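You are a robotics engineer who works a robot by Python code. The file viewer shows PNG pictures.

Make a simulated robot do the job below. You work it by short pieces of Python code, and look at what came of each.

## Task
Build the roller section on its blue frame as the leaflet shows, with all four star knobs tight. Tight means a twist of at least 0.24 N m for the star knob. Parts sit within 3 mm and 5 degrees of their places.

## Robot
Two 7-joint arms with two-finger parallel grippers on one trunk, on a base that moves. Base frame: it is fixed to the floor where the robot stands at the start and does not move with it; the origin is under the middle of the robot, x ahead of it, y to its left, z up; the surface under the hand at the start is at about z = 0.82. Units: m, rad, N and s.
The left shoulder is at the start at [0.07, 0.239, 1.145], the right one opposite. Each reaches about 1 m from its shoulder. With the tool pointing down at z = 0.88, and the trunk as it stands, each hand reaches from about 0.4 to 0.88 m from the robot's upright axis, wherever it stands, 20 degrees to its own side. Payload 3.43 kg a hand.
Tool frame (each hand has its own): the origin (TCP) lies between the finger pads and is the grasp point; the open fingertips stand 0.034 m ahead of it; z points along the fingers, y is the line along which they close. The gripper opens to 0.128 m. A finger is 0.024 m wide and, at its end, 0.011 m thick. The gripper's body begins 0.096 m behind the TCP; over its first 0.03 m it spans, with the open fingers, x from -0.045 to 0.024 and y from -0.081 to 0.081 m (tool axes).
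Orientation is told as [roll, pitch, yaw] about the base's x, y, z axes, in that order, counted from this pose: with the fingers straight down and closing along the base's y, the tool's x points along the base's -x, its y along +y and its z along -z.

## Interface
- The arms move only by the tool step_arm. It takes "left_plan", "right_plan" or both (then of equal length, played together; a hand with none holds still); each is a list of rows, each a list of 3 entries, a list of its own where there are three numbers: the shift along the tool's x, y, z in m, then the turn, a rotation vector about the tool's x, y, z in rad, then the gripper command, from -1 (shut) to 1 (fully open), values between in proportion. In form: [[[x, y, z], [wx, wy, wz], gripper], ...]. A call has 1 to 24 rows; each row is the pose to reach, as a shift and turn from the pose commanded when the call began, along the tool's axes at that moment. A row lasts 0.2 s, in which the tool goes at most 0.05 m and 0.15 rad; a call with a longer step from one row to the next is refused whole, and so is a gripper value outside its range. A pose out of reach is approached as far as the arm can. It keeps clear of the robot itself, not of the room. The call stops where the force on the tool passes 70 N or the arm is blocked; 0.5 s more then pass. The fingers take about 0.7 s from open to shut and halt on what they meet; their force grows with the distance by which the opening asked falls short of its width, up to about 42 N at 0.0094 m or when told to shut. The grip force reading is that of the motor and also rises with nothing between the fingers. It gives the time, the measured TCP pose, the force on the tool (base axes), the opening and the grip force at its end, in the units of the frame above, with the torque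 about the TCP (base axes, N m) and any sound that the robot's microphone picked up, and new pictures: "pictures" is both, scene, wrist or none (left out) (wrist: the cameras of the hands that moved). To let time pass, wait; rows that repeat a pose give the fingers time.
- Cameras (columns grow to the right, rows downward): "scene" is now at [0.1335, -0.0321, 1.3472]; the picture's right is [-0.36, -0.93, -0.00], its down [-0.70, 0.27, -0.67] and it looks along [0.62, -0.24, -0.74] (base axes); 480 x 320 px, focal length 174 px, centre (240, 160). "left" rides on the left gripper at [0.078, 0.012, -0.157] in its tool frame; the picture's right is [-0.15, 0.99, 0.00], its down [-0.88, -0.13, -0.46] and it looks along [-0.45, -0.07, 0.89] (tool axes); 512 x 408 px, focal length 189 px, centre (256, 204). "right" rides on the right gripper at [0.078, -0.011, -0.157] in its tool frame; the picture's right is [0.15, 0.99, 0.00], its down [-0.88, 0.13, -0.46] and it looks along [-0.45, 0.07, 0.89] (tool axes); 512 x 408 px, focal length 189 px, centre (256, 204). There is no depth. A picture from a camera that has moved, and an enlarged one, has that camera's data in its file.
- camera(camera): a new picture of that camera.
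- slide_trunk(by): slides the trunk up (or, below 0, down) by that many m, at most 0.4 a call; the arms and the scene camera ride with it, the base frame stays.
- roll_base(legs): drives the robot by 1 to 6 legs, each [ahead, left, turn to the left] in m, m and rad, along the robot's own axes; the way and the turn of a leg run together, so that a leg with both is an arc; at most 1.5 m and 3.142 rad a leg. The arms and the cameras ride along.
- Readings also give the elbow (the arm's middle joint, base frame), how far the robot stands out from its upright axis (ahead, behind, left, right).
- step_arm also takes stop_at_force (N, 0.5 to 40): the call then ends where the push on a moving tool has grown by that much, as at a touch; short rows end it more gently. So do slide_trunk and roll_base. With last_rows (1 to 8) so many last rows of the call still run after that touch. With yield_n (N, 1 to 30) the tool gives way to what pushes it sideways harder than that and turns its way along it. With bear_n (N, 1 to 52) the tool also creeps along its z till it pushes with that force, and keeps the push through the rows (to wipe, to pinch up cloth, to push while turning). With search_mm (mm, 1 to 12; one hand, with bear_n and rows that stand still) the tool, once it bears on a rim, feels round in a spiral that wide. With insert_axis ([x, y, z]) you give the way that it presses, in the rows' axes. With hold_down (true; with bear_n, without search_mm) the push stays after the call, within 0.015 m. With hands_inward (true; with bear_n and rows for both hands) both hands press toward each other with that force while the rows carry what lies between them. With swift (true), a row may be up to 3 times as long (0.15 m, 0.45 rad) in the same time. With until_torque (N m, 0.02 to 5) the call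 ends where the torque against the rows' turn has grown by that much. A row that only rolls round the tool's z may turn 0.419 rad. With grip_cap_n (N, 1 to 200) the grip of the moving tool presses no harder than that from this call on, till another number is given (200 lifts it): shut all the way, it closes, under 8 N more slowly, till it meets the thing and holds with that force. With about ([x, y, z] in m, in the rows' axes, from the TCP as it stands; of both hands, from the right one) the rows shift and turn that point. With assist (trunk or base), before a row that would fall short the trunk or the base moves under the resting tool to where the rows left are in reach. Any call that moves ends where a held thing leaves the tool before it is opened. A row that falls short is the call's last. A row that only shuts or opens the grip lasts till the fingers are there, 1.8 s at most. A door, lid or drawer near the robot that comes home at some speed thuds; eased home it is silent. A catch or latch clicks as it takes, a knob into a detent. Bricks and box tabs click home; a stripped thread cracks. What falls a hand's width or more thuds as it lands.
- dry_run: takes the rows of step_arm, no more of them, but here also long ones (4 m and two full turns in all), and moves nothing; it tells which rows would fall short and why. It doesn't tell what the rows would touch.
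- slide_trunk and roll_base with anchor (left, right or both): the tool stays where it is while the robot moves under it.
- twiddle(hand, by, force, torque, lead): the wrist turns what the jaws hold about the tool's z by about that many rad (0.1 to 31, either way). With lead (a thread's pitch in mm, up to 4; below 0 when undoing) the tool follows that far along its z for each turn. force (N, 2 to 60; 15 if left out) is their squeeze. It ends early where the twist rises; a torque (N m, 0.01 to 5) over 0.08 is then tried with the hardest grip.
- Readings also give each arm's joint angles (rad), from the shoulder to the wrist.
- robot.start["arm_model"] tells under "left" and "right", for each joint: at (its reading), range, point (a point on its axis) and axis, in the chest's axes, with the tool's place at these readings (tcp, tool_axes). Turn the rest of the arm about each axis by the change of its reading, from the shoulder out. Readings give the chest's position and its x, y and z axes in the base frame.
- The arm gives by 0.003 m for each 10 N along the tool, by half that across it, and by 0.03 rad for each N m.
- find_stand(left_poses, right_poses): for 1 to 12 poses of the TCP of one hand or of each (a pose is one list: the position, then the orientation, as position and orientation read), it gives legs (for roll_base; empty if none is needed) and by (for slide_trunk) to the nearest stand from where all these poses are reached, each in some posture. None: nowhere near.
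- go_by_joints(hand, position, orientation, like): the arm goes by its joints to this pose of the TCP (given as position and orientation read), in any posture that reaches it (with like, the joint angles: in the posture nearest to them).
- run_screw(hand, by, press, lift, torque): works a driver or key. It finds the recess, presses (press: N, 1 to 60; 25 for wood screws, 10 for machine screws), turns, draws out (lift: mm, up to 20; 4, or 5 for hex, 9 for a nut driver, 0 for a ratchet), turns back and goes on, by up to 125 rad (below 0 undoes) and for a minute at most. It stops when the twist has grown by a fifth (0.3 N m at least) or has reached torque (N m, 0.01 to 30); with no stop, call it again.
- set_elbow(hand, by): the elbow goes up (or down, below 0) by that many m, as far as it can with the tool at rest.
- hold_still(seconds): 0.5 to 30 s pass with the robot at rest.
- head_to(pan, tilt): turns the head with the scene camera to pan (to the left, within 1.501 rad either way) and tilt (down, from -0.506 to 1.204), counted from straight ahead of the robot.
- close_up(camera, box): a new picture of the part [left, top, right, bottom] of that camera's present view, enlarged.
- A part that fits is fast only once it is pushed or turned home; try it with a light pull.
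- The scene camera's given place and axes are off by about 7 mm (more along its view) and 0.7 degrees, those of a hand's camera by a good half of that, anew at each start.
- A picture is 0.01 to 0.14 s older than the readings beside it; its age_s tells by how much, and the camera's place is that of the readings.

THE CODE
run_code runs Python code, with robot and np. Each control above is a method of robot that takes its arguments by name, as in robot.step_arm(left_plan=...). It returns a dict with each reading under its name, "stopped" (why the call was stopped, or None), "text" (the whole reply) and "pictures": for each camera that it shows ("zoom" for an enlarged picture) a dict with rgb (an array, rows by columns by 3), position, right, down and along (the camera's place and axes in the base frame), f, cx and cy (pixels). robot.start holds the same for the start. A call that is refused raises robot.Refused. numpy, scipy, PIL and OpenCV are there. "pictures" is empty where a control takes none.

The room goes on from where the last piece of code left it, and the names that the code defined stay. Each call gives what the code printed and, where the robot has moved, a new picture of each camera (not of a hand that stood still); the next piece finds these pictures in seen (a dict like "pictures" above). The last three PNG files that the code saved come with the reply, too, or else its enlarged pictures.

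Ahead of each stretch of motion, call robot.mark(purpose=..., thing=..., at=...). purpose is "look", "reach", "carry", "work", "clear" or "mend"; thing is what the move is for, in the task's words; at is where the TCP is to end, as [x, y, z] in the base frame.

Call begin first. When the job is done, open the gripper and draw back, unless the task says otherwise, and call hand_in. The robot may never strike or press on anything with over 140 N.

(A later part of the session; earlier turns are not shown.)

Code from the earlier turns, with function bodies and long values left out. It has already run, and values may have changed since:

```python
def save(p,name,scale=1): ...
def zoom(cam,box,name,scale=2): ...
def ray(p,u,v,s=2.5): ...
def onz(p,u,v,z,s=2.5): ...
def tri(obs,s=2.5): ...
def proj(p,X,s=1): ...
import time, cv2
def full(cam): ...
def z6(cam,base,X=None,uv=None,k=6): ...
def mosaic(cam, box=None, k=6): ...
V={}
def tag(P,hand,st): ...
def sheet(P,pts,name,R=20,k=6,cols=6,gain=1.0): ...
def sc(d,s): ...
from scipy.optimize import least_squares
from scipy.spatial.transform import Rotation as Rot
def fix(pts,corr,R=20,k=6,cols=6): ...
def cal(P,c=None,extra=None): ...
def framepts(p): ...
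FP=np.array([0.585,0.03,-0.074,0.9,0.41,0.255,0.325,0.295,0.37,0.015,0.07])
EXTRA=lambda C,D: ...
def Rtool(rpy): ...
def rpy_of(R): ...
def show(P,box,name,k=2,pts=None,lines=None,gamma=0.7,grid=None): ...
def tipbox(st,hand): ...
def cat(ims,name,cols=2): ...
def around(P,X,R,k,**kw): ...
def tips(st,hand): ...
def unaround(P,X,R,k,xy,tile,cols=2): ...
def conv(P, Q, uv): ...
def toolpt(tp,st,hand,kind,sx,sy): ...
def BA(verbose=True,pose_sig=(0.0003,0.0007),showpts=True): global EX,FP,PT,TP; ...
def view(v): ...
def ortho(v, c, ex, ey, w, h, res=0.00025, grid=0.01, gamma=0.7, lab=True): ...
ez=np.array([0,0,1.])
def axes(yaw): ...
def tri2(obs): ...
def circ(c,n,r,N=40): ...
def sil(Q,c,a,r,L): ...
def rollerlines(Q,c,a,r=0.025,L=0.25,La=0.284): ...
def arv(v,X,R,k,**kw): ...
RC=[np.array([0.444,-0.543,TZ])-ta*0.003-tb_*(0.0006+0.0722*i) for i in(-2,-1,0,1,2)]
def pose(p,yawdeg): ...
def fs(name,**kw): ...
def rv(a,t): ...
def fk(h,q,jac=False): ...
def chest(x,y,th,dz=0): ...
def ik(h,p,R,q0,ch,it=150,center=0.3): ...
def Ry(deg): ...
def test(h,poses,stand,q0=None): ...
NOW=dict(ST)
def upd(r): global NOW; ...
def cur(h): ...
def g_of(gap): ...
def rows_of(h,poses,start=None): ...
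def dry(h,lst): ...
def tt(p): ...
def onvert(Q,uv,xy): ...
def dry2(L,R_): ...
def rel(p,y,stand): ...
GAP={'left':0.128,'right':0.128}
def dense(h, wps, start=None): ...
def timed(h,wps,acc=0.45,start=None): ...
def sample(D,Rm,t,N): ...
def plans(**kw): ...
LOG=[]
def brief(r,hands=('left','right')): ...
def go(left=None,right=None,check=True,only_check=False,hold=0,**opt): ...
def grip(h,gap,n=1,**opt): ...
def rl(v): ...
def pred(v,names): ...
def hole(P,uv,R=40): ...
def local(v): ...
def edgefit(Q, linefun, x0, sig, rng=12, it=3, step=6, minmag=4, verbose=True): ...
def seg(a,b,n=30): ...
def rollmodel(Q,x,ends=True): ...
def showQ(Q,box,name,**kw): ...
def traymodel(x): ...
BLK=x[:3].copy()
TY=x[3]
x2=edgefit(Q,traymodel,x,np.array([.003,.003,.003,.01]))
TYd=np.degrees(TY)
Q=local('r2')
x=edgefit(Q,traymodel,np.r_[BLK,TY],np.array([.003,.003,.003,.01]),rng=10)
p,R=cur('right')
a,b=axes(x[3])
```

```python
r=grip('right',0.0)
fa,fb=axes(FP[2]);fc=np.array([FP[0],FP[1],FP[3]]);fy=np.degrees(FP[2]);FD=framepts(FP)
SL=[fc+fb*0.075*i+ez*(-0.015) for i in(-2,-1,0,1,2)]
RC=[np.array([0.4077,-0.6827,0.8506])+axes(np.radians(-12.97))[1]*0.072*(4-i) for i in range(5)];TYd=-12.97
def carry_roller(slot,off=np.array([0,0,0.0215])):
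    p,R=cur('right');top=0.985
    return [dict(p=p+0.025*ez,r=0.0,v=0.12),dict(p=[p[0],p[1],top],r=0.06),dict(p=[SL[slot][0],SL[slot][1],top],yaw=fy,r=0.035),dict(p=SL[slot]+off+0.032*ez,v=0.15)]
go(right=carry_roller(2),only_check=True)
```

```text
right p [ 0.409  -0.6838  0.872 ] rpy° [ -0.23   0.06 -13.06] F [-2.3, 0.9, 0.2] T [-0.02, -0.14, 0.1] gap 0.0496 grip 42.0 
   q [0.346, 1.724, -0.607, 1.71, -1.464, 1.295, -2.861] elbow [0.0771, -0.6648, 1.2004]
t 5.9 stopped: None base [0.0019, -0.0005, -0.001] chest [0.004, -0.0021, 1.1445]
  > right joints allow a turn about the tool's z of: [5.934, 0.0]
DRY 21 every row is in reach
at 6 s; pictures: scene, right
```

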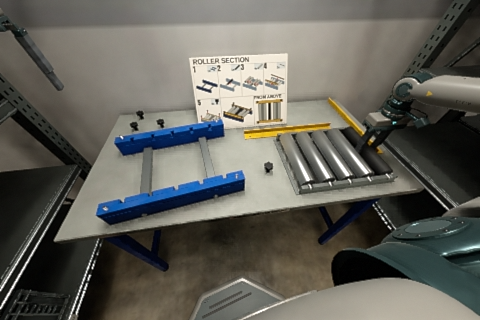

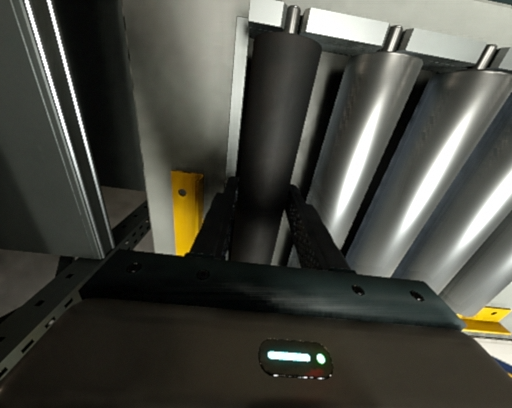

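```python
def carry_roller(slot,off=np.array([0,0,0.0215]),hov=0.04):
    p,R=cur('right');top=0.99
    return [dict(p=p+0.025*ez,r=0.0,v=0.12),dict(p=[p[0],p[1],top],r=0.06),dict(p=[SL[slot][0],SL[slot][1],top],yaw=fy,r=0.035),dict(p=SL[slot]+off+hov*ez,v=0.15)]
robot.mark(purpose='carry',thing='black roller',at=(SL[2]+0.0215*ez).tolist())
r=go(right=carry_roller(2))
```

```text
21 rows; right miss mm [ 3.2  0.5 -0.4] mrad [-0.8  2.1  1.5]
right p [0.608  0.0249 0.9398] rpy° [-0.06  0.11 -4.58] F [-1.1, -0.3, -7.6] T [0.02, 0.01, 0.0] gap 0.0492 grip 41.9 
   q [1.532, 0.206, -1.438, 1.56, -1.613, 1.695, -1.71] elbow [0.4972, -0.2966, 1.1407]
t 11.8 stopped: None base [0.0019, -0.0005, -0.001] chest [0.0058, 0.0015, 1.1502]
  > right joints allow a turn about the tool's z of: [4.712, -1.222]
at 12 s; pictures: scene, right
```

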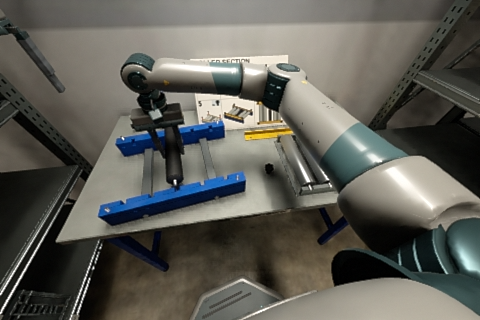

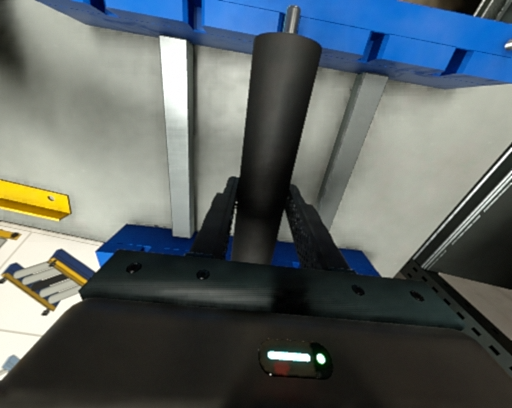

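```python
def framelines(x,which='NF',notch=True,bars=True,n=8):
    c=np.array(x[:3]);a,b=axes(x[3]);L=[];wi=0.1283;wo=0.164;wn=0.1443
    def P(u,v,w=0): return c+a*u+b*v+w*ez
    for nm,s in(('N',-1),('F',1)):
        if nm not in which: continue
        ed=[-0.21]+[0.075*i+t for i in range(-2,3) for t in(-0.008,0.008)]+[0.21]
        for i in range(0,12,2): L.append(seg(P(s*wi,ed[i]+.003),P(s*wi,ed[i+1]-.003),n))
        L.append(seg(P(s*wo,-.205),P(s*wo,.205),5*n))
        for t in(-0.21,0.21): L.append(seg(P(s*(wi+.002),t),P(s*(wo-.002),t),n))
        if notch:
            for t in ed[1:-1]: L.append(seg(P(s*(wi+.002),t),P(s*(wn-.002),t),n))
    if bars:
        for t in(-0.1125,0.1125):
            for e in(-0.0125,0.0125): pass
    return L
def fitframe(Q,x0=None,which='NF',sig=(.003,.003,.002,.006),rng=10):
    if x0 is None: x0=np.r_[fc,FP[2]]
    return edgefit(Q,lambda x:framelines(x,which),x0,np.array(sig),rng=rng)
def fitheld(Q,h='right'):
    p,R=cur(h);x0=np.r_[p+R@np.array([0.0,0,0.0215]),NOW[h+'_orientation'][2],0]
    return edgefit(Q,lambda x:rollmodel(Q,x),x0,np.array([.003,.002,.002,.01,.02]),rng=10)
V['r3']=tag(mosaic('right',[80,0,512,290],k=4),'right',NOW);Q=local('r3')
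xf=fitframe(Q);xr=fitheld(Q)
def rep(xr,xf,slot):
    a,b=axes(xf[3]);d=xr[:3]-(xf[:3]+b*0.075*(slot-2)-0.015*ez);print('roller vs seat: along %.1f side %.1f up %.1f mm; yaw %.1f pitch %.1f mrad'%(d@a*1e3,d@b*1e3,d[2]*1e3,(xr[3]-xf[3])*1e3,xr[4]*1e3));return d
rep(xr,xf,2)
def rdir(x): return axes(x[3])[0]*np.cos(x[4])+ez*np.sin(x[4])
showQ(Q,[0,0,1728,1160],'a.png',k=0.9,lines=framelines(xf)+rollerlines(Q,xr[:3],rdir(xr),L=0.242,La=0.283))
V['l3']=tag(mosaic('left',[0,0,240,200],k=4),'left',NOW);Q=local('l3')
xf2=fitframe(Q);xr2=edgefit(Q,lambda x:rollmodel(Q,x),xr,np.array([.003,.002,.001,.01,.02]),rng=8);rep(xr2,xf2,2)
showQ(Q,[0,0,960,800],'b.png',k=1.5,lines=framelines(xf2)+rollerlines(Q,xr2[:3],rdir(xr2),L=0.242,La=0.283))
```

```text
edgefit n 102 inliers 91 median px 0.26 x [ 0.6038  0.0237  0.8931 -0.0821]
Traceback (most recent call last):
  File "code33", line 24, in <module>
    xf=fitframe(Q);xr=fitheld(Q)
                      ~~~~~~~^^^
  File "code33", line 22, in fitheld
    return edgefit(Q,lambda x:rollmodel(Q,x),x0,np.array([.003,.002,.002,.01,.02]),rng=10)
  File "code28", line 22, in edgefit
    sol=least_squares(res,x,loss='cauchy',f_scale=1.0,x_scale=sig);x=sol.x
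  File "code28", line 21, in res
    U=pts(x);u=np.array([U[a][b] for a,b in idx]);return np.concatenate([((u-Tg)*N).sum(1),(x-x00)/sig])
                         ~~~~^^^
IndexError: index 1 is out of bounds for axis 0 with size 0
at 12 s; pictures: 264_zoom.png, 265_zoom.png, 266_zoom.png
```

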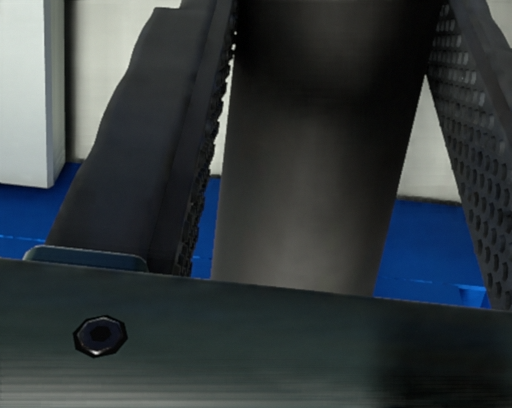

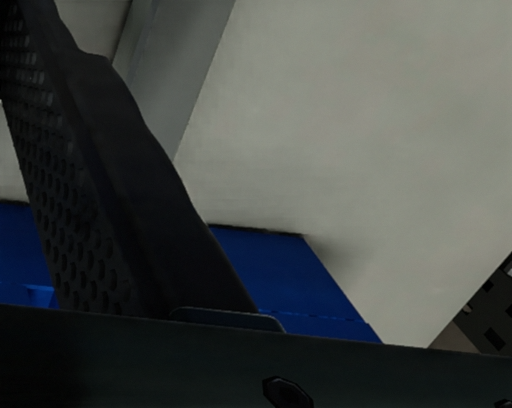

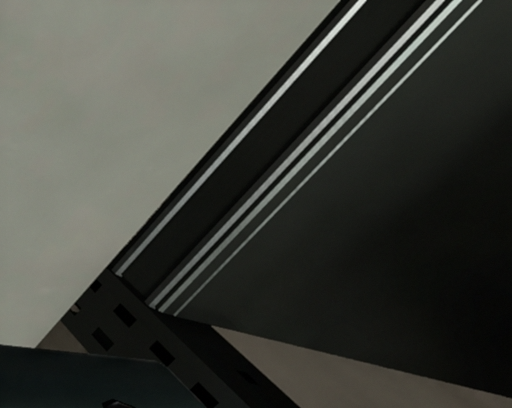

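```python
def rdir(x): return axes(x[3])[0]*np.cos(x[4])+ez*np.sin(x[4])
def rollmodel(Q,x,ends=True):
    c=x[:3];a=rdir(x);s_=axes(x[3])[1];up=np.cross(a,s_)
    L=[seg(*l) for l in sil(Q,c,a,0.025,0.23)];t=np.linspace(0.35,np.pi-0.35,22)
    for s in(1,-1): L.append(c+a*s*0.121+0.0248*(np.outer(np.cos(t),s_)+np.outer(np.sin(t),up)))
    for s in(1,-1): L+=[seg(*l,6) for l in sil(Q,c+a*s*0.134,a,0.005,0.012)]
    return L
def framelines(x,which='NF',n=8):
    c=np.array(x[:3]);a,b=axes(x[3]);L=[];wi=0.1283;wo=0.164;wn=0.1443
    def P(u,v,w=0): return c+a*u+b*v+w*ez
    for nm,s in(('N',-1),('F',1)):
        if nm not in which: continue
        ed=[-0.21]+[0.075*i+t for i in range(-2,3) for t in(-0.008,0.008)]+[0.21]
        for i in range(0,12,2): L.append(seg(P(s*wi,ed[i]+.003),P(s*wi,ed[i+1]-.003),n))
        L.append(seg(P(s*wo,-.205),P(s*wo,.205),5*n))
        for t in(-0.21,0.21): L.append(seg(P(s*(wi+.002),t),P(s*(wo-.002),t),n));L.append(seg(P(s*wi,t,-.004),P(s*wi,t,-.064),2*n))
        for t in ed[1:-1]: L.append(seg(P(s*(wi+.002),t),P(s*(wn-.002),t),n))
    return L
def rep(xr,xf,slot):
    a,b=axes(xf[3]);d=xr[:3]-(xf[:3]+b*0.075*(slot-2)-0.015*ez);print('roller vs seat: along %.1f side %.1f up %.1f mm; yaw %.1f pitch %.1f mrad'%(d@a*1e3,d@b*1e3,d[2]*1e3,(xr[3]-xf[3])*1e3,xr[4]*1e3));return d
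Q=local('r3');xf=fitframe(Q);xr=fitheld(Q);rep(xr,xf,2)
p,R=cur('right');print('in tool',R.T@(xr[:3]-p))
showQ(Q,[0,0,1728,1160],'a.png',k=0.9,lines=framelines(xf)+rollerlines(Q,xr[:3],rdir(xr),L=0.242,La=0.283))
V['l3']=tag(mosaic('left',[0,0,240,200],k=4),'left',NOW);Q=local('l3')
xf2=fitframe(Q);xr2=edgefit(Q,lambda x:rollmodel(Q,x),xr,np.array([.003,.002,.001,.01,.02]),rng=8);rep(xr2,xf2,2)
showQ(Q,[0,0,960,800],'b.png',k=1.5,lines=framelines(xf2)+rollerlines(Q,xr2[:3],rdir(xr2),L=0.242,La=0.283))
```

```text
edgefit n 144 inliers 110 median px 0.51 x [ 0.6037  0.0237  0.8931 -0.082 ]
edgefit n 67 inliers 66 median px 0.26 x [ 0.6055  0.0233  0.9168 -0.0786 -0.0021]
roller vs seat: along 1.8 side -0.3 up 38.7 mm; yaw 3.4 pitch -2.1 mrad
in tool [ 0.0023 -0.0018  0.023 ]
edgefit n 298 inliers 275 median px 0.45 x [ 0.6036  0.0219  0.8939 -0.0812]
edgefit n 117 inliers 106 median px 0.49 x [ 0.6065  0.0242  0.9218 -0.0728  0.007 ]
roller vs seat: along 2.7 side 2.5 up 42.9 mm; yaw 8.3 pitch 7.0 mrad
at 12 s; pictures: a.png, b.png
```

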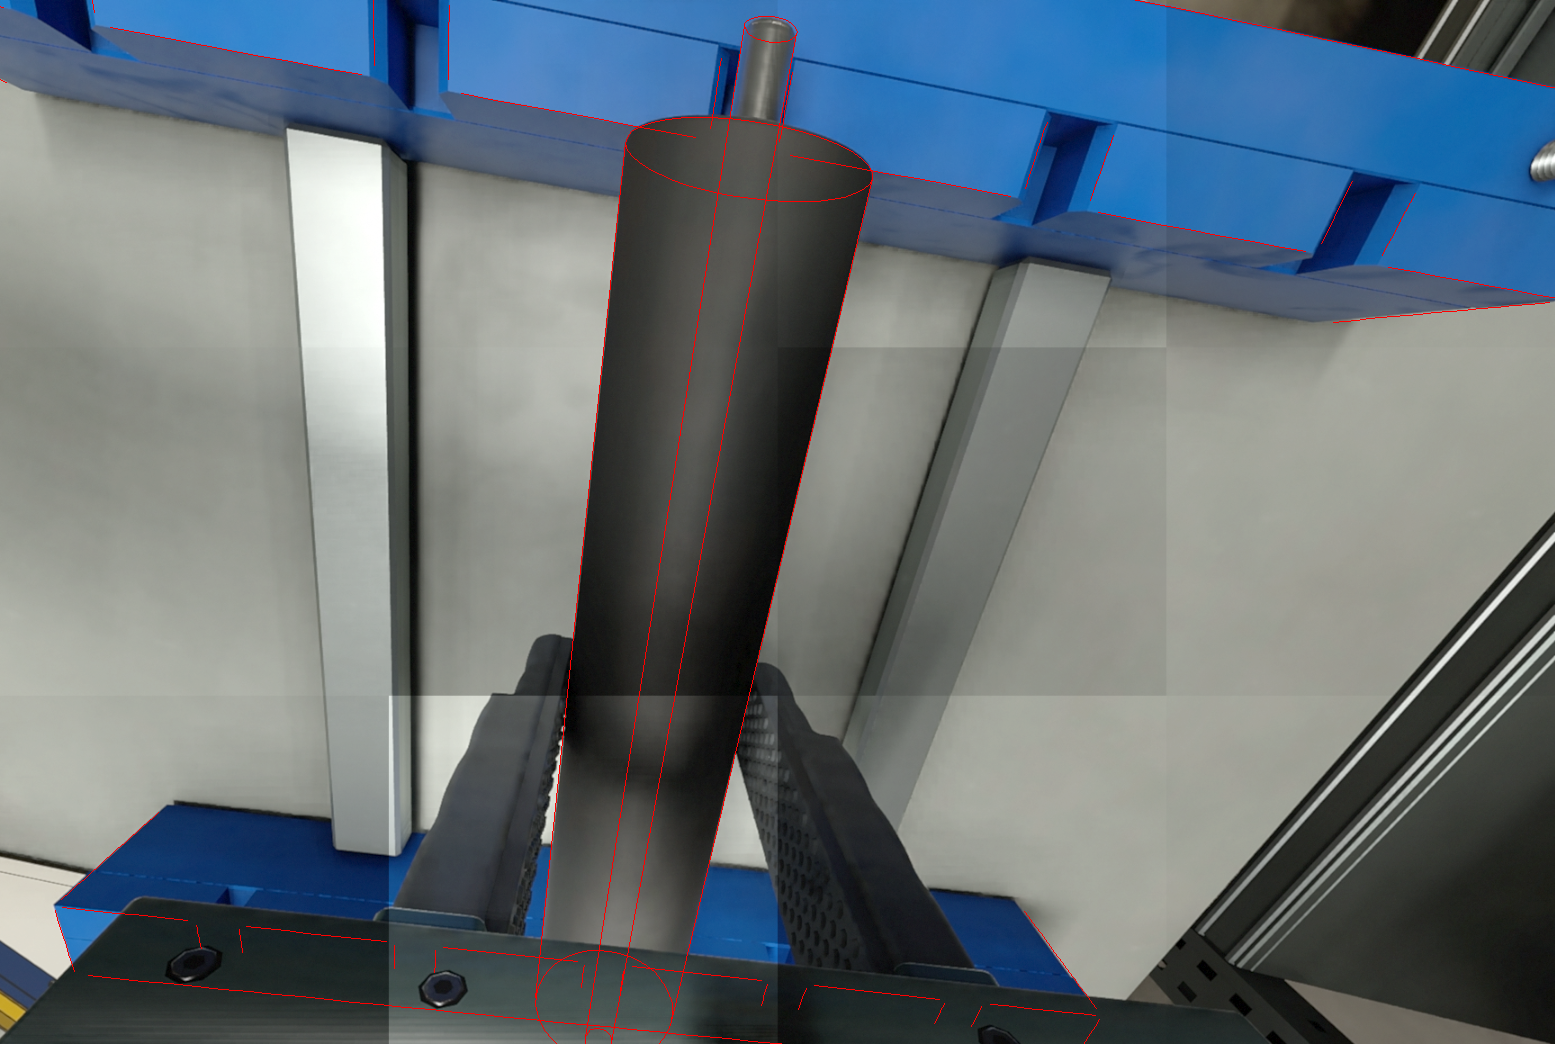

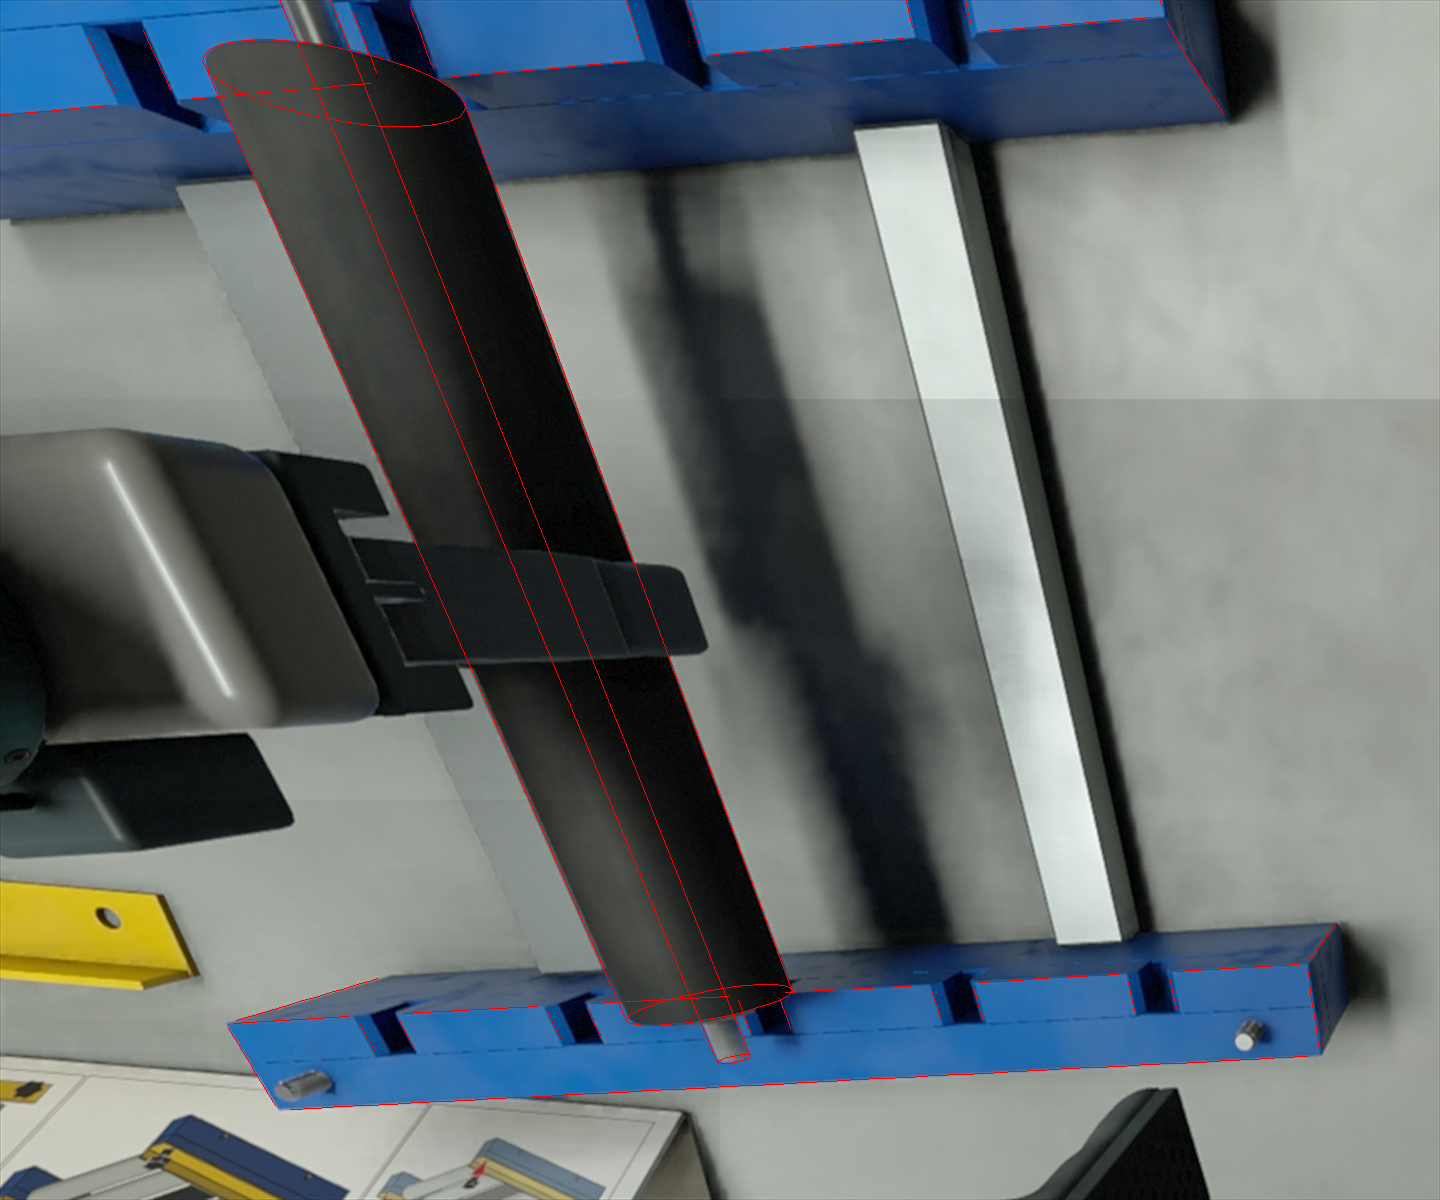

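```python
def seat(xr,xf,slot,F=7):
    d=rep(xr,xf,slot);p,R=cur('right');R2=rv(ez,xf[3]-xr[3])@R
    q=p-d
    return go(right=[dict(p=q+ez*max(d[2]-0.012,0.02),R=R2,r=0.003,v=0.06),dict(p=q-0.002*ez,v=0.06)],stop_at_force=F),q
r,q=seat(xr,xf,2);print(q)
```

```text
roller vs seat: along 1.8 side -0.3 up 38.7 mm; yaw 3.4 pitch -2.1 mrad
4 rows; right miss mm [-1.4 -1.5  1.7] mrad [-1.2 -1.9  1.4]
right p [0.6049 0.0238 0.9008] rpy° [-0.11  0.   -4.7 ] F [-0.5, -0.4, -6.3] T [-0.02, -0.02, -0.11] gap 0.0493 grip 41.8 
   q [1.482, 0.209, -1.473, 1.571, -1.663, 1.649, -1.707] elbow [0.494, -0.2962, 1.1158]
t 13.9 stopped: None base [0.0019, -0.0005, -0.001] chest [0.0058, 0.0015, 1.1502]
  > right joints allow a turn about the tool's z of: [4.712, -1.222]
[0.6063 0.0253 0.9011]
at 14 s; pictures: scene, right
```

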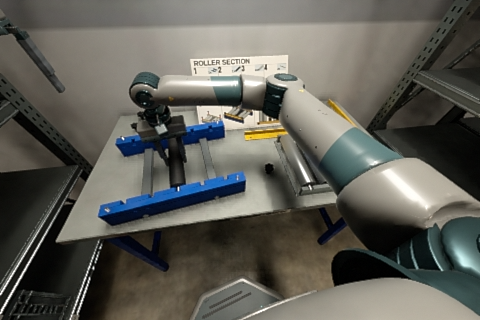

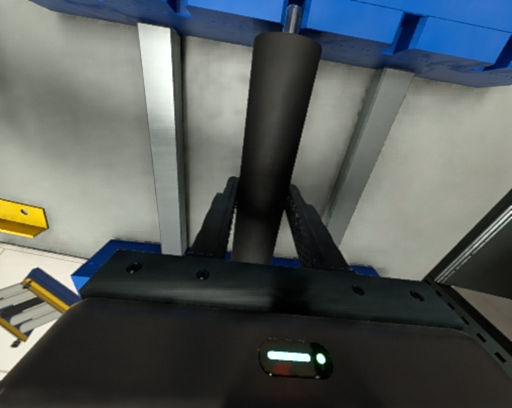

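```python
def look_roller(slot,name='rr',show_=True):
    V[name]=tag(mosaic('right',[80,0,512,290],k=3),'right',NOW);Q=local(name)
    xf=fitframe(Q);xr=fitheld(Q);rep(xr,xf,slot)
    if show_: showQ(Q,[0,0,1296,870],'a.png',k=1,lines=framelines(xf)+rollerlines(Q,xr[:3],rdir(xr),L=0.242,La=0.283))
    return xr,xf
xr,xf=look_roller(2)
```

```text
edgefit n 83 inliers 66 median px 0.34 x [ 0.6046  0.0245  0.8933 -0.0813]
edgefit n 87 inliers 83 median px 0.26 x [ 0.604   0.0243  0.878  -0.08    0.0058]
roller vs seat: along -0.6 side -0.2 up -0.3 mm; yaw 1.2 pitch 5.8 mrad
at 14 s; pictures: a.png
```

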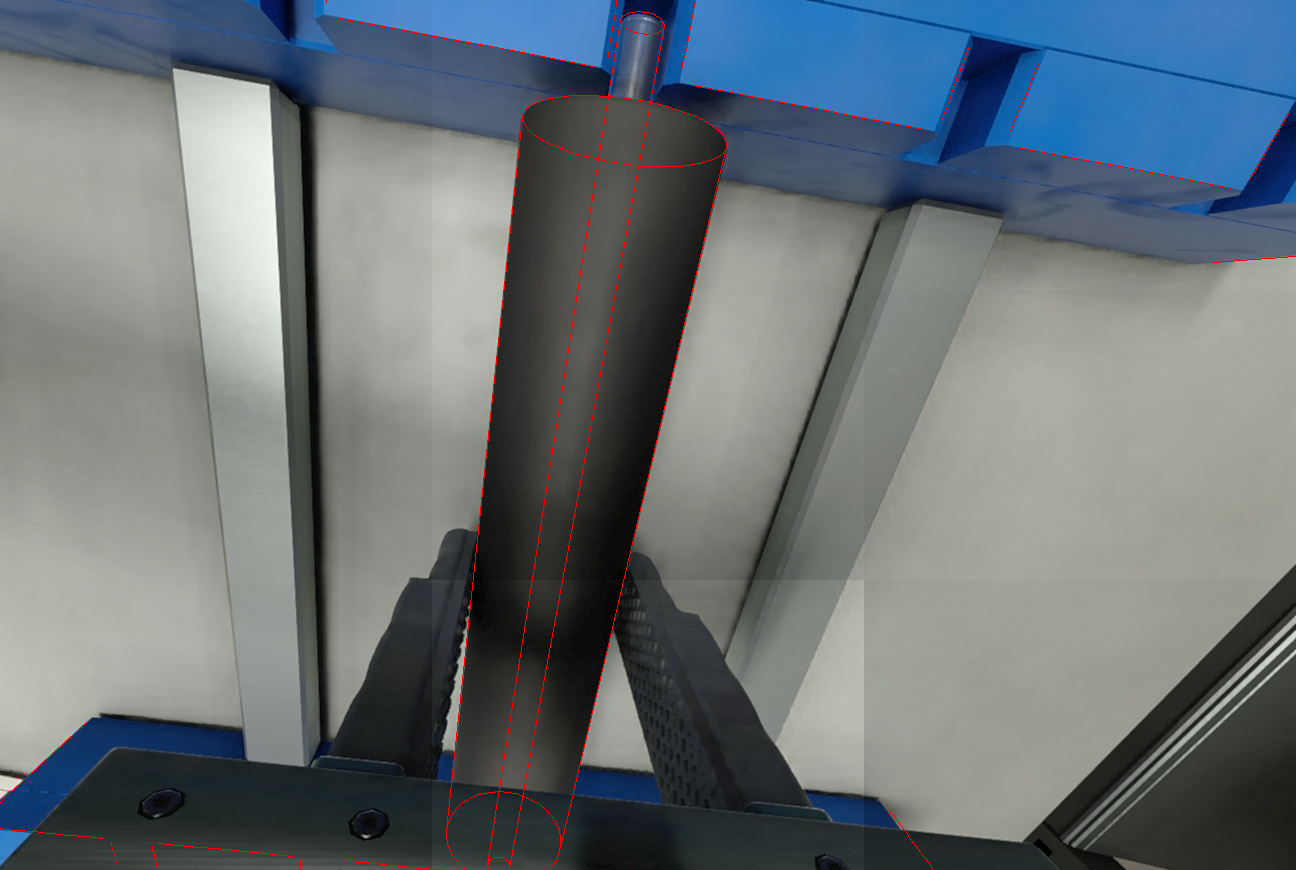

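```python
def release_and_next(i,thing='silver roller'):
    p,R=cur('right')
    robot.mark(purpose='clear',thing=thing,at=(p+0.06*ez).tolist())
    grip('right',0.059)
    robot.mark(purpose='reach',thing='silver roller',at=(RC[i]+0.02*ez).tolist())
    p,R=cur('right');top=0.985
    return go(right=[dict(p=p+0.03*ez,r=0,v=0.15),dict(p=[p[0],p[1],top],r=0.04),dict(p=[RC[i][0],RC[i][1],top-0.015],yaw=TYd,r=0.04),dict(p=RC[i]+0.065*ez,v=0.15)])
def look_tray(i,others,show_=True):
    V['rt']=tag(mosaic('right',[60,0,460,290],k=3),'right',NOW);Q=local('rt')
    def m(x):
        a,b=axes(x[3]);return [l for j in [i]+others for l in rollmodel(Q,np.r_[x[:3]+b*0.072*(i-j),x[3],0])]
    x=edgefit(Q,m,np.r_[RC[i],np.radians(TYd)],np.array([.003,.003,.0015,.01]),rng=9)
    p,R=cur('right');print('roller - model mm',((x[:3]-RC[i])*1e3).round(1),'roller - tcp',((x[:3]-p)*1e3).round(1),'yaw',np.degrees(x[3]))
    a,b=axes(x[3])
    if show_: showQ(Q,[0,0,1200,870],'a.png',k=0.8,lines=[l for j in [i]+others for l in rollerlines(Q,x[:3]+b*0.072*(i-j),a,L=0.242,La=0.283)])
    return x
r=release_and_next(0,'black roller');x=look_tray(0,[1,2])
```

```text
right p [0.6044 0.0242 0.9009] rpy° [-0.11  0.   -4.7 ] F [0.4, -0.5, -0.6] T [-0.02, 0.02, 0.01] gap 0.0595 grip 0.1 
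   q [1.482, 0.208, -1.473, 1.569, -1.663, 1.649, -1.707] elbow [0.495, -0.2976, 1.1159]
t 14.6 stopped: None base [0.0019, -0.0005, -0.001] chest [0.0065, 0.0006, 1.151]
  > right joints allow a turn about the tool's z of: [4.712, -1.222]
14 rows; right miss mm [-2.9 -0.3 -3.4] mrad [ 4.1  0.1 -5.6]
right p [ 0.4694 -0.4023  0.9122] rpy° [  0.23   0.06 -13.29] F [-0.2, -1.0, -0.1] T [0.02, 0.01, -0.02] gap 0.0595 grip 0.0 
   q [1.354, 1.269, -1.325, 2.154, -1.604, 1.635, -2.033] elbow [0.2266, -0.6361, 1.1281]
t 18.7 stopped: None base [0.0019, -0.0005, -0.001] chest [0.0046, 0.0002, 1.1543]
  > right joints allow a turn about the tool's z of: [4.887, -0.873]
edgefit n 244 inliers 219 median px 0.57 x [ 0.4733 -0.4026  0.8506 -0.2278]
roller - model mm [ 0.9 -0.6  0. ] roller - tcp [  3.9  -0.3 -61.6] yaw -13.054406502647447
at 19 s; pictures: scene, right, a.png
```

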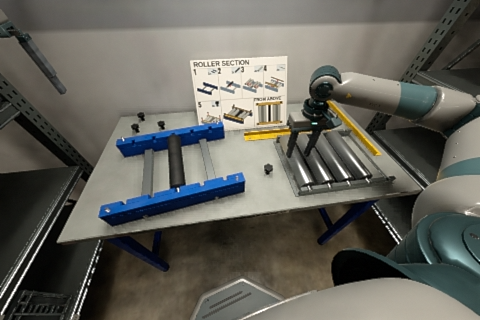

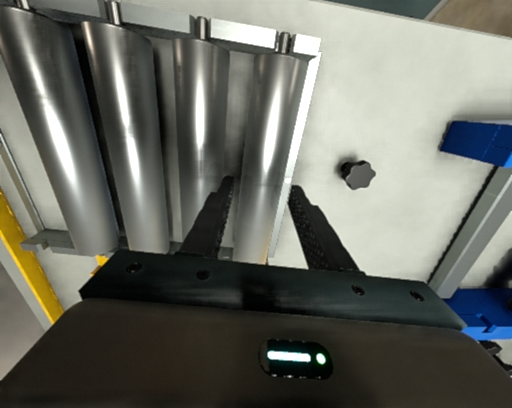

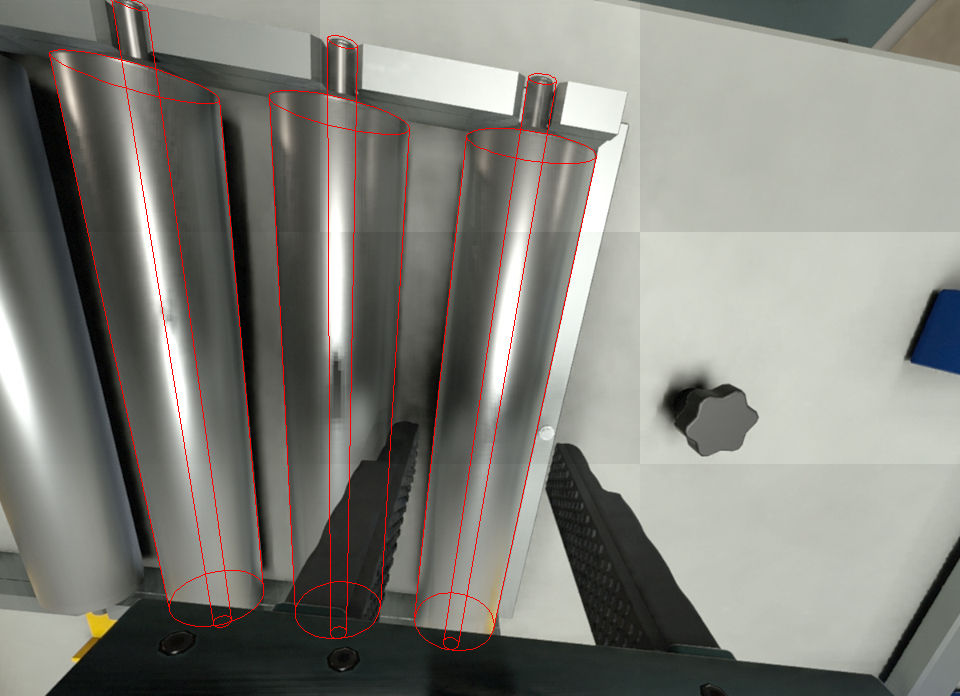

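```python
def pick_roller(x):
    go(right=[dict(p=x[:3]+0.05*ez,yaw=np.degrees(x[3]),r=0.008,v=0.12),dict(p=x[:3]+0.0205*ez,v=0.12)])
    r=grip('right',0.0);assert 0.046<r['right_finger_gap']<0.052
def carry_roller(slot,off=np.array([0,0,0.0215]),hov=0.04,top=0.98):
    p,R=cur('right')
    return [dict(p=p+0.025*ez,r=0.0,v=0.12),dict(p=[p[0],p[1],top],r=0.04),dict(p=[SL[slot][0],SL[slot][1],top],yaw=fy,r=0.03),dict(p=SL[slot]+off+hov*ez,v=0.15)]
pick_roller(x)
robot.mark(purpose='carry',thing='silver roller',at=(SL[4]+0.0215*ez).tolist())
r=go(right=carry_roller(4));xr,xf=look_roller(4)
```

```text
3 rows; right miss mm [2.2 0.8 0.7] mrad [ 0.5 -2.2  5.8]
right p [ 0.4755 -0.4018  0.8718] rpy° [  0.06  -0.11 -12.72] F [0.7, -0.3, 0.3] T [-0.02, 0.0, 0.0] gap 0.0595 grip 0.0 
   q [1.279, 1.257, -1.354, 2.136, -1.684, 1.562, -2.049] elbow [0.2294, -0.6363, 1.1146]
t 19.7 stopped: None base [0.0019, -0.0005, -0.001] chest [0.0046, 0.0002, 1.1543]
  > right joints allow a turn about the tool's z of: [5.061, -0.873]
right p [ 0.4753 -0.4022  0.8718] rpy° [  0.17  -0.11 -12.72] F [0.2, 0.9, -0.4] T [0.0, -0.07, 0.0] gap 0.0498 grip 42.0 
   q [1.279, 1.258, -1.354, 2.136, -1.684, 1.56, -2.051] elbow [0.2278, -0.6369, 1.1134]
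t 20.7 stopped: None base [0.0019, -0.0005, -0.001] chest [0.0045, 0.0003, 1.1543]
  > right joints allow a turn about the tool's z of: [5.061, -0.873]
18 rows; right miss mm [ 2.7 -0.6 -3.8] mrad [-8.7  3.8 -9.5]
right p [0.6197 0.1733 0.9364] rpy° [-0.52  0.17 -5.21] F [0.4, 0.6, -6.5] T [0.04, 0.01, 0.0] gap 0.0498 grip 42.0 
   q [1.543, -0.161, -1.461, 1.127, -1.651, 1.667, -1.77] elbow [0.4883, -0.1394, 1.1492]
t 25.6 stopped: None base [0.0019, -0.0005, -0.001] chest [0.0057, 0.0017, 1.1554]
  > right joints allow a turn about the tool's z of: [4.712, -1.222]
edgefit n 87 inliers 83 median px 0.25 x [ 0.6025  0.0219  0.8934 -0.0821]
edgefit n 63 inliers 54 median px 0.34 x [ 0.6168  0.172   0.9139 -0.0929  0.0066]
roller vs seat: along 1.9 side 0.7 up 35.5 mm; yaw -10.8 pitch 6.6 mrad
at 26 s; pictures: scene, right, a.png
```

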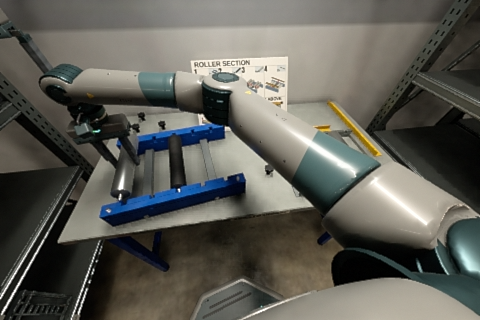

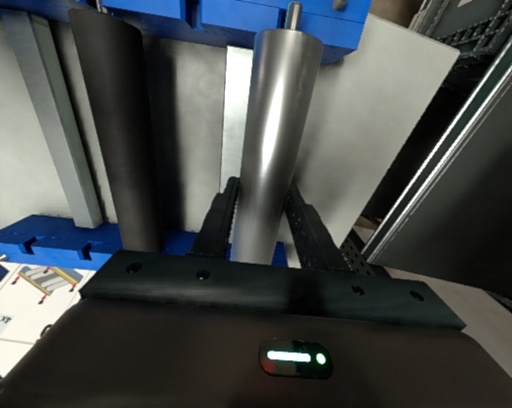

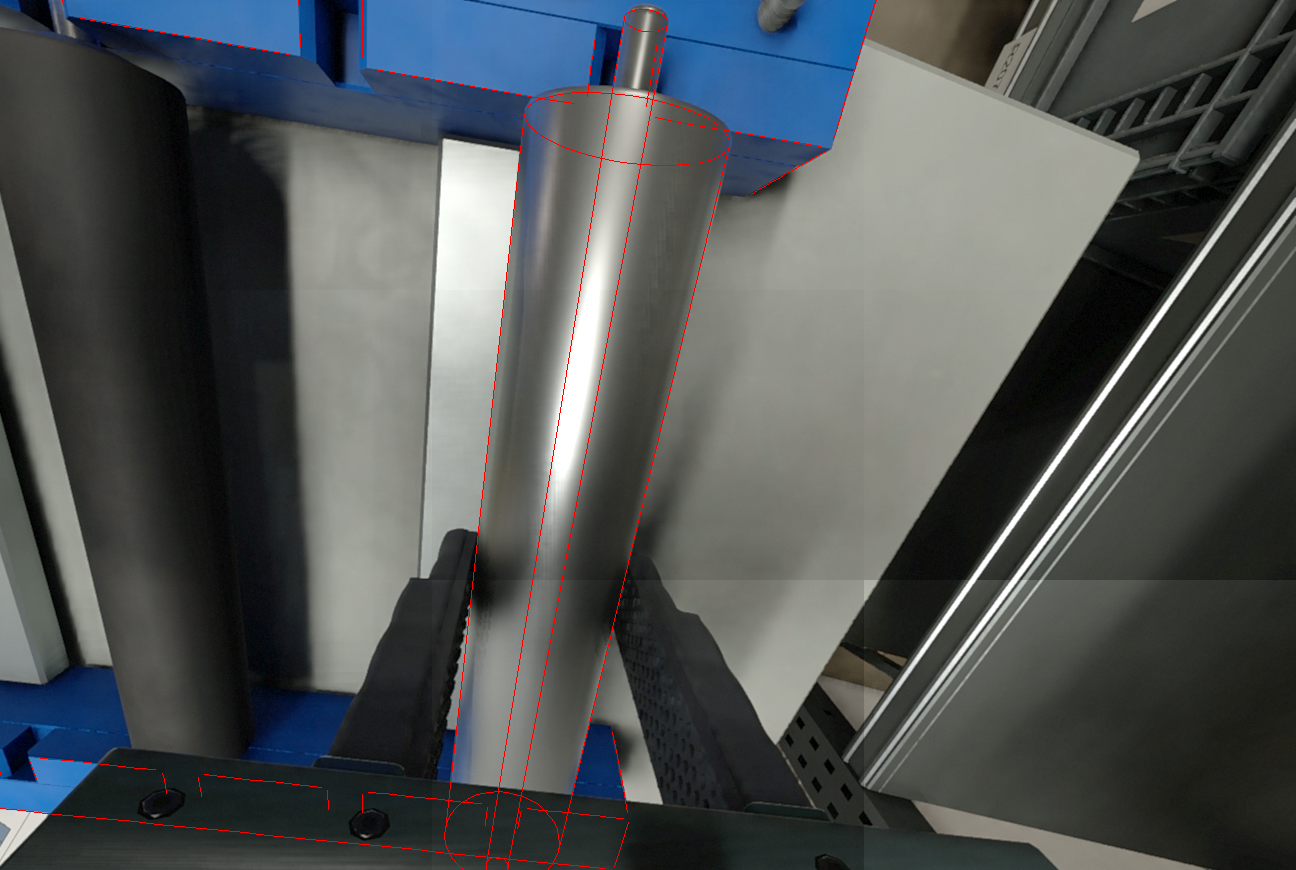

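```python
MISS={'left':(np.zeros(3),np.zeros(3)),'right':(np.array([2.7,-0.6,-3.8])*1e-3,np.array([-8.7,3.8,-9.5])*1e-3)}
def start_of(h,k=0.5):
    p,R=cur(h);m,w=MISS[h];return p-k*m,Rot.from_rotvec(-k*w).as_matrix()@R
def go(left=None,right=None,check=True,only_check=False,hold=0,quiet=False,**opt):
    kw={h:w for h,w in(('left',left),('right',right)) if w};PL=plans(**kw)
    for h in PL: PL[h]+= [PL[h][-1]]*hold
    N=len(next(iter(PL.values())));assert N<=24,N
    rows={h+'_plan':rows_of(h,PL[h],start_of(h)) for h in PL}
    if check or only_check:
        d=robot.dry_run(**rows)['text']
        if only_check or 'every row is in reach' not in d:
            print('DRY',N,d)
            if only_check: return None
            raise RuntimeError('not moved')
    p0={h:cur(h)[0] for h in PL}
    r=upd(robot.step_arm(**rows,**opt));LOG.append(r)
    for h in PL:
        GAP[h]=(PL[h][-1][2]+1)*0.064;p,R=cur(h);m=p-PL[h][-1][0];w=Rot.from_matrix(R@PL[h][-1][1].T).as_rotvec()
        long_=np.linalg.norm(p-p0[h])>0.1 and not r['stopped'] and np.linalg.norm(m)<0.008
        MISS[h]=(m,w) if long_ else (np.zeros(3),np.zeros(3))
        print(N,'rows;',h,'miss mm',(m*1000).round(1),'mrad',(w*1000).round(1))
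    brief(r,list(PL));return r
def seat(xr,xf,slot,F=7):
    d=rep(xr,xf,slot);p,R=cur('right');R2=Rtool([0,0,NOW['right_orientation'][2]+xf[3]-xr[3]])
    q=p-d
    return go(right=[dict(p=q+ez*max(d[2]-0.012,0.02),R=R2,r=0.003,v=0.06),dict(p=q-0.002*ez,v=0.06)],stop_at_force=F),q
r,q=seat(xr,xf,4);xr,xf=look_roller(4)
```

```text
roller vs seat: along 1.9 side 0.7 up 35.5 mm; yaw -10.8 pitch 6.6 mrad
4 rows; right miss mm [ 0.3 -0.9  2.3] mrad [ 0.6 -5.1  1.2]
right p [0.6181 0.1718 0.9012] rpy° [ 0.06 -0.29 -4.53] F [0.3, 0.5, -0.1] T [0.0, -0.4, -0.02] gap 0.0498 grip 41.9 
   q [1.494, -0.148, -1.492, 1.148, -1.684, 1.616, -1.77] elbow [0.489, -0.1475, 1.1241]
t 27.6 stopped: None base [0.0019, -0.0005, -0.001] chest [0.0064, 0.0024, 1.1572]
  > right joints allow a turn about the tool's z of: [4.887, -1.222]
edgefit n 56 inliers 51 median px 0.4 x [ 0.6033  0.0225  0.8936 -0.0823]
edgefit n 63 inliers 48 median px 0.34 x [ 0.6148  0.1718  0.8781 -0.0827  0.0053]
roller vs seat: along -0.8 side -0.2 up -0.5 mm; yaw -0.4 pitch 5.3 mrad
at 28 s; pictures: scene, right, a.png
```

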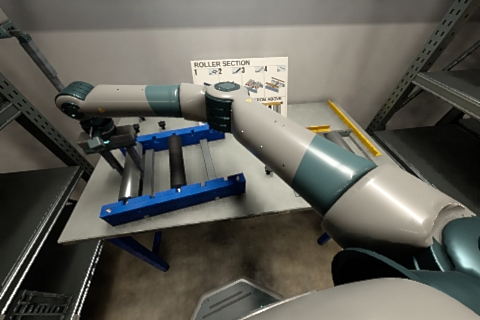

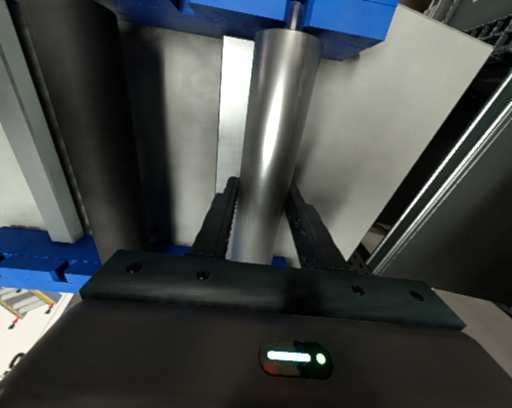

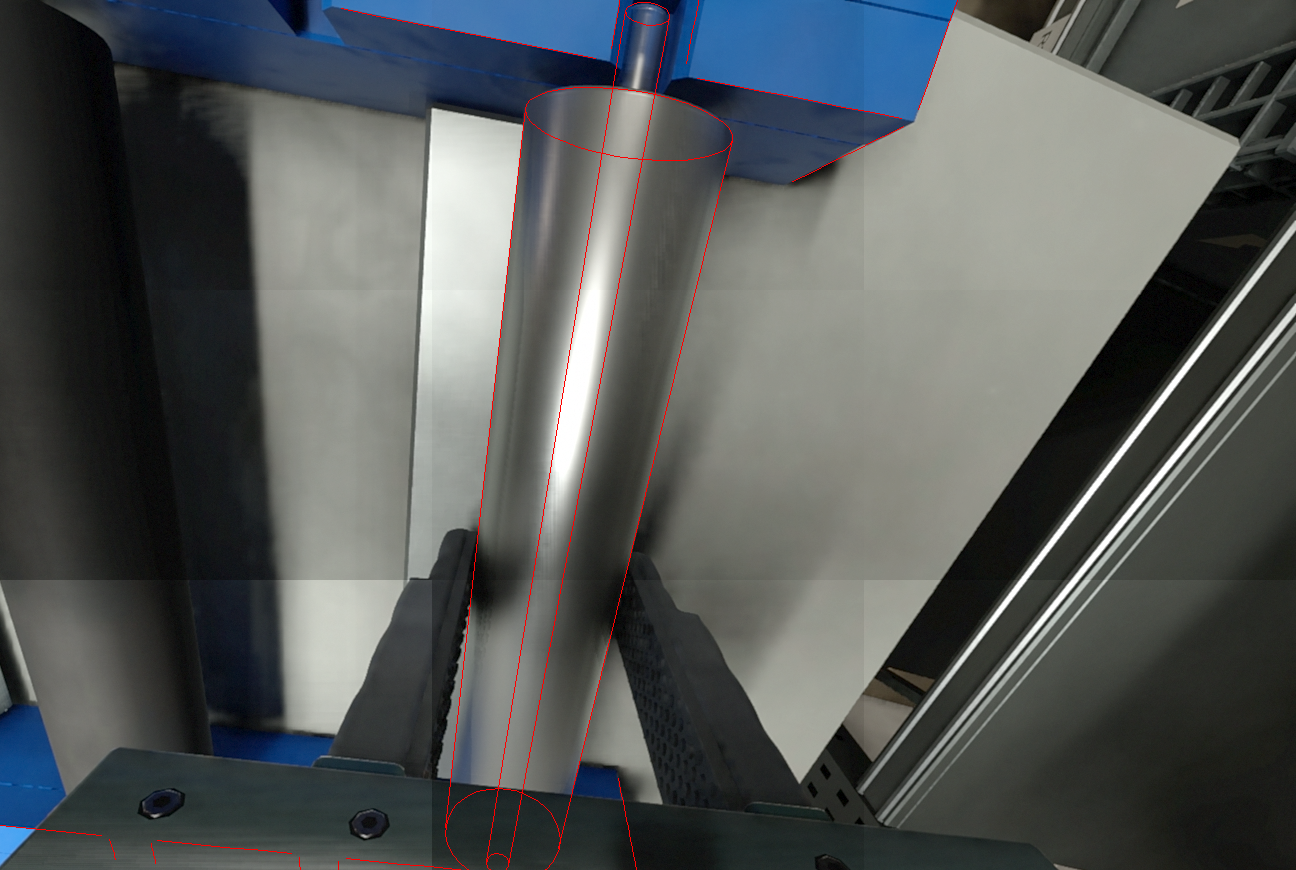

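```python
r=release_and_next(1);x=look_tray(1,[2,3],False)
assert np.linalg.norm(x[:3]-RC[1])<0.004
pick_roller(x)
robot.mark(purpose='carry',thing='silver roller',at=(SL[3]+0.0215*ez).tolist())
r=go(right=carry_roller(3,top=0.985));xr,xf=look_roller(3)
```

```text
right p [0.6177 0.1718 0.901 ] rpy° [-0.23 -0.11 -4.64] F [-0.7, 0.3, -0.7] T [0.0, -0.05, 0.02] gap 0.0593 grip 0.1 
   q [1.494, -0.152, -1.494, 1.145, -1.684, 1.62, -1.77] elbow [0.4874, -0.1426, 1.1267]
t 29.2 stopped: None base [0.0019, -0.0005, -0.001] chest [0.0063, 0.0023, 1.157]
  > right joints allow a turn about the tool's z of: [4.887, -1.222]
19 rows; right miss mm [ 1.7  2.3 -4.6] mrad [6.7 2.6 1.4]
right p [ 0.4579 -0.4699  0.911 ] rpy° [  0.34   0.23 -12.89] F [0.2, 0.0, 0.5] T [-0.01, 0.01, 0.01] gap 0.0593 grip 0.0 
   q [1.353, 1.405, -1.339, 2.089, -1.588, 1.599, -2.238] elbow [0.1707, -0.6568, 1.1405]
t 34.3 stopped: None base [0.0019, -0.0005, -0.001] chest [0.0042, -0.0003, 1.1528]
  > right joints allow a turn about the tool's z of: [5.236, -0.698]
edgefit n 250 inliers 217 median px 0.35 x [ 0.4567 -0.4729  0.8482 -0.227 ]
roller - model mm [ 0.5 -0.7 -2.4] roller - tcp [ -1.2  -3.  -62.8] yaw -13.006002475617285
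3 rows; right miss mm [ 0.5  1.1 -3. ] mrad [ 3.2 -3.8  2. ]
right p [ 0.4572 -0.4718  0.8657] rpy° [  0.23  -0.17 -12.89] F [-0.1, -0.5, -0.2] T [0.01, -0.02, -0.01] gap 0.0593 grip 0.0 
   q [1.283, 1.405, -1.401, 2.08, -1.67, 1.487, -2.241] elbow [0.1681, -0.6563, 1.13]
t 35.3 stopped: None base [0.0019, -0.0005, -0.001] chest [0.0031, -0.0013, 1.1575]
  > right joints allow a turn about the tool's z of: [5.236, -0.698]
right p [ 0.4576 -0.4714  0.8654] rpy° [  0.34  -0.17 -12.89] F [0.1, 1.5, 0.5] T [0.02, -0.14, 0.01] gap 0.0491 grip 41.9 
   q [1.281, 1.403, -1.4, 2.079, -1.67, 1.487, -2.241] elbow [0.1709, -0.6578, 1.1314]
t 36.4 stopped: None base [0.0019, -0.0005, -0.001] chest [0.003, -0.0011, 1.1575]
  > right joints allow a turn about the tool's z of: [5.236, -0.698]
18 rows; right miss mm [ 1.3 -1.5 -0.8] mrad [-2.8  2.2 -3.5]
right p [0.6122 0.0976 0.9394] rpy° [-0.17  0.11 -4.87] F [0.7, 0.0, -6.3] T [0.01, 0.01, -0.01] gap 0.0491 grip 42.0 
   q [1.56, 0.037, -1.494, 1.384, -1.6, 1.644, -1.71] elbow [0.4984, -0.2211, 1.152]
t 41.4 stopped: None base [0.0019, -0.0005, -0.001] chest [0.0067, 0.0018, 1.1568]
  > right joints allow a turn about the tool's z of: [4.712, -1.222]
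edgefit n 102 inliers 96 median px 0.2 x [ 0.6057  0.0222  0.8941 -0.082 ]
edgefit n 81 inliers 76 median px 0.35 x [ 0.6121  0.0969  0.9222 -0.0877  0.0097]
roller vs seat: along 0.3 side -0.0 up 43.1 mm; yaw -5.7 pitch 9.7 mrad
at 41 s; pictures: scene, right, a.png
```

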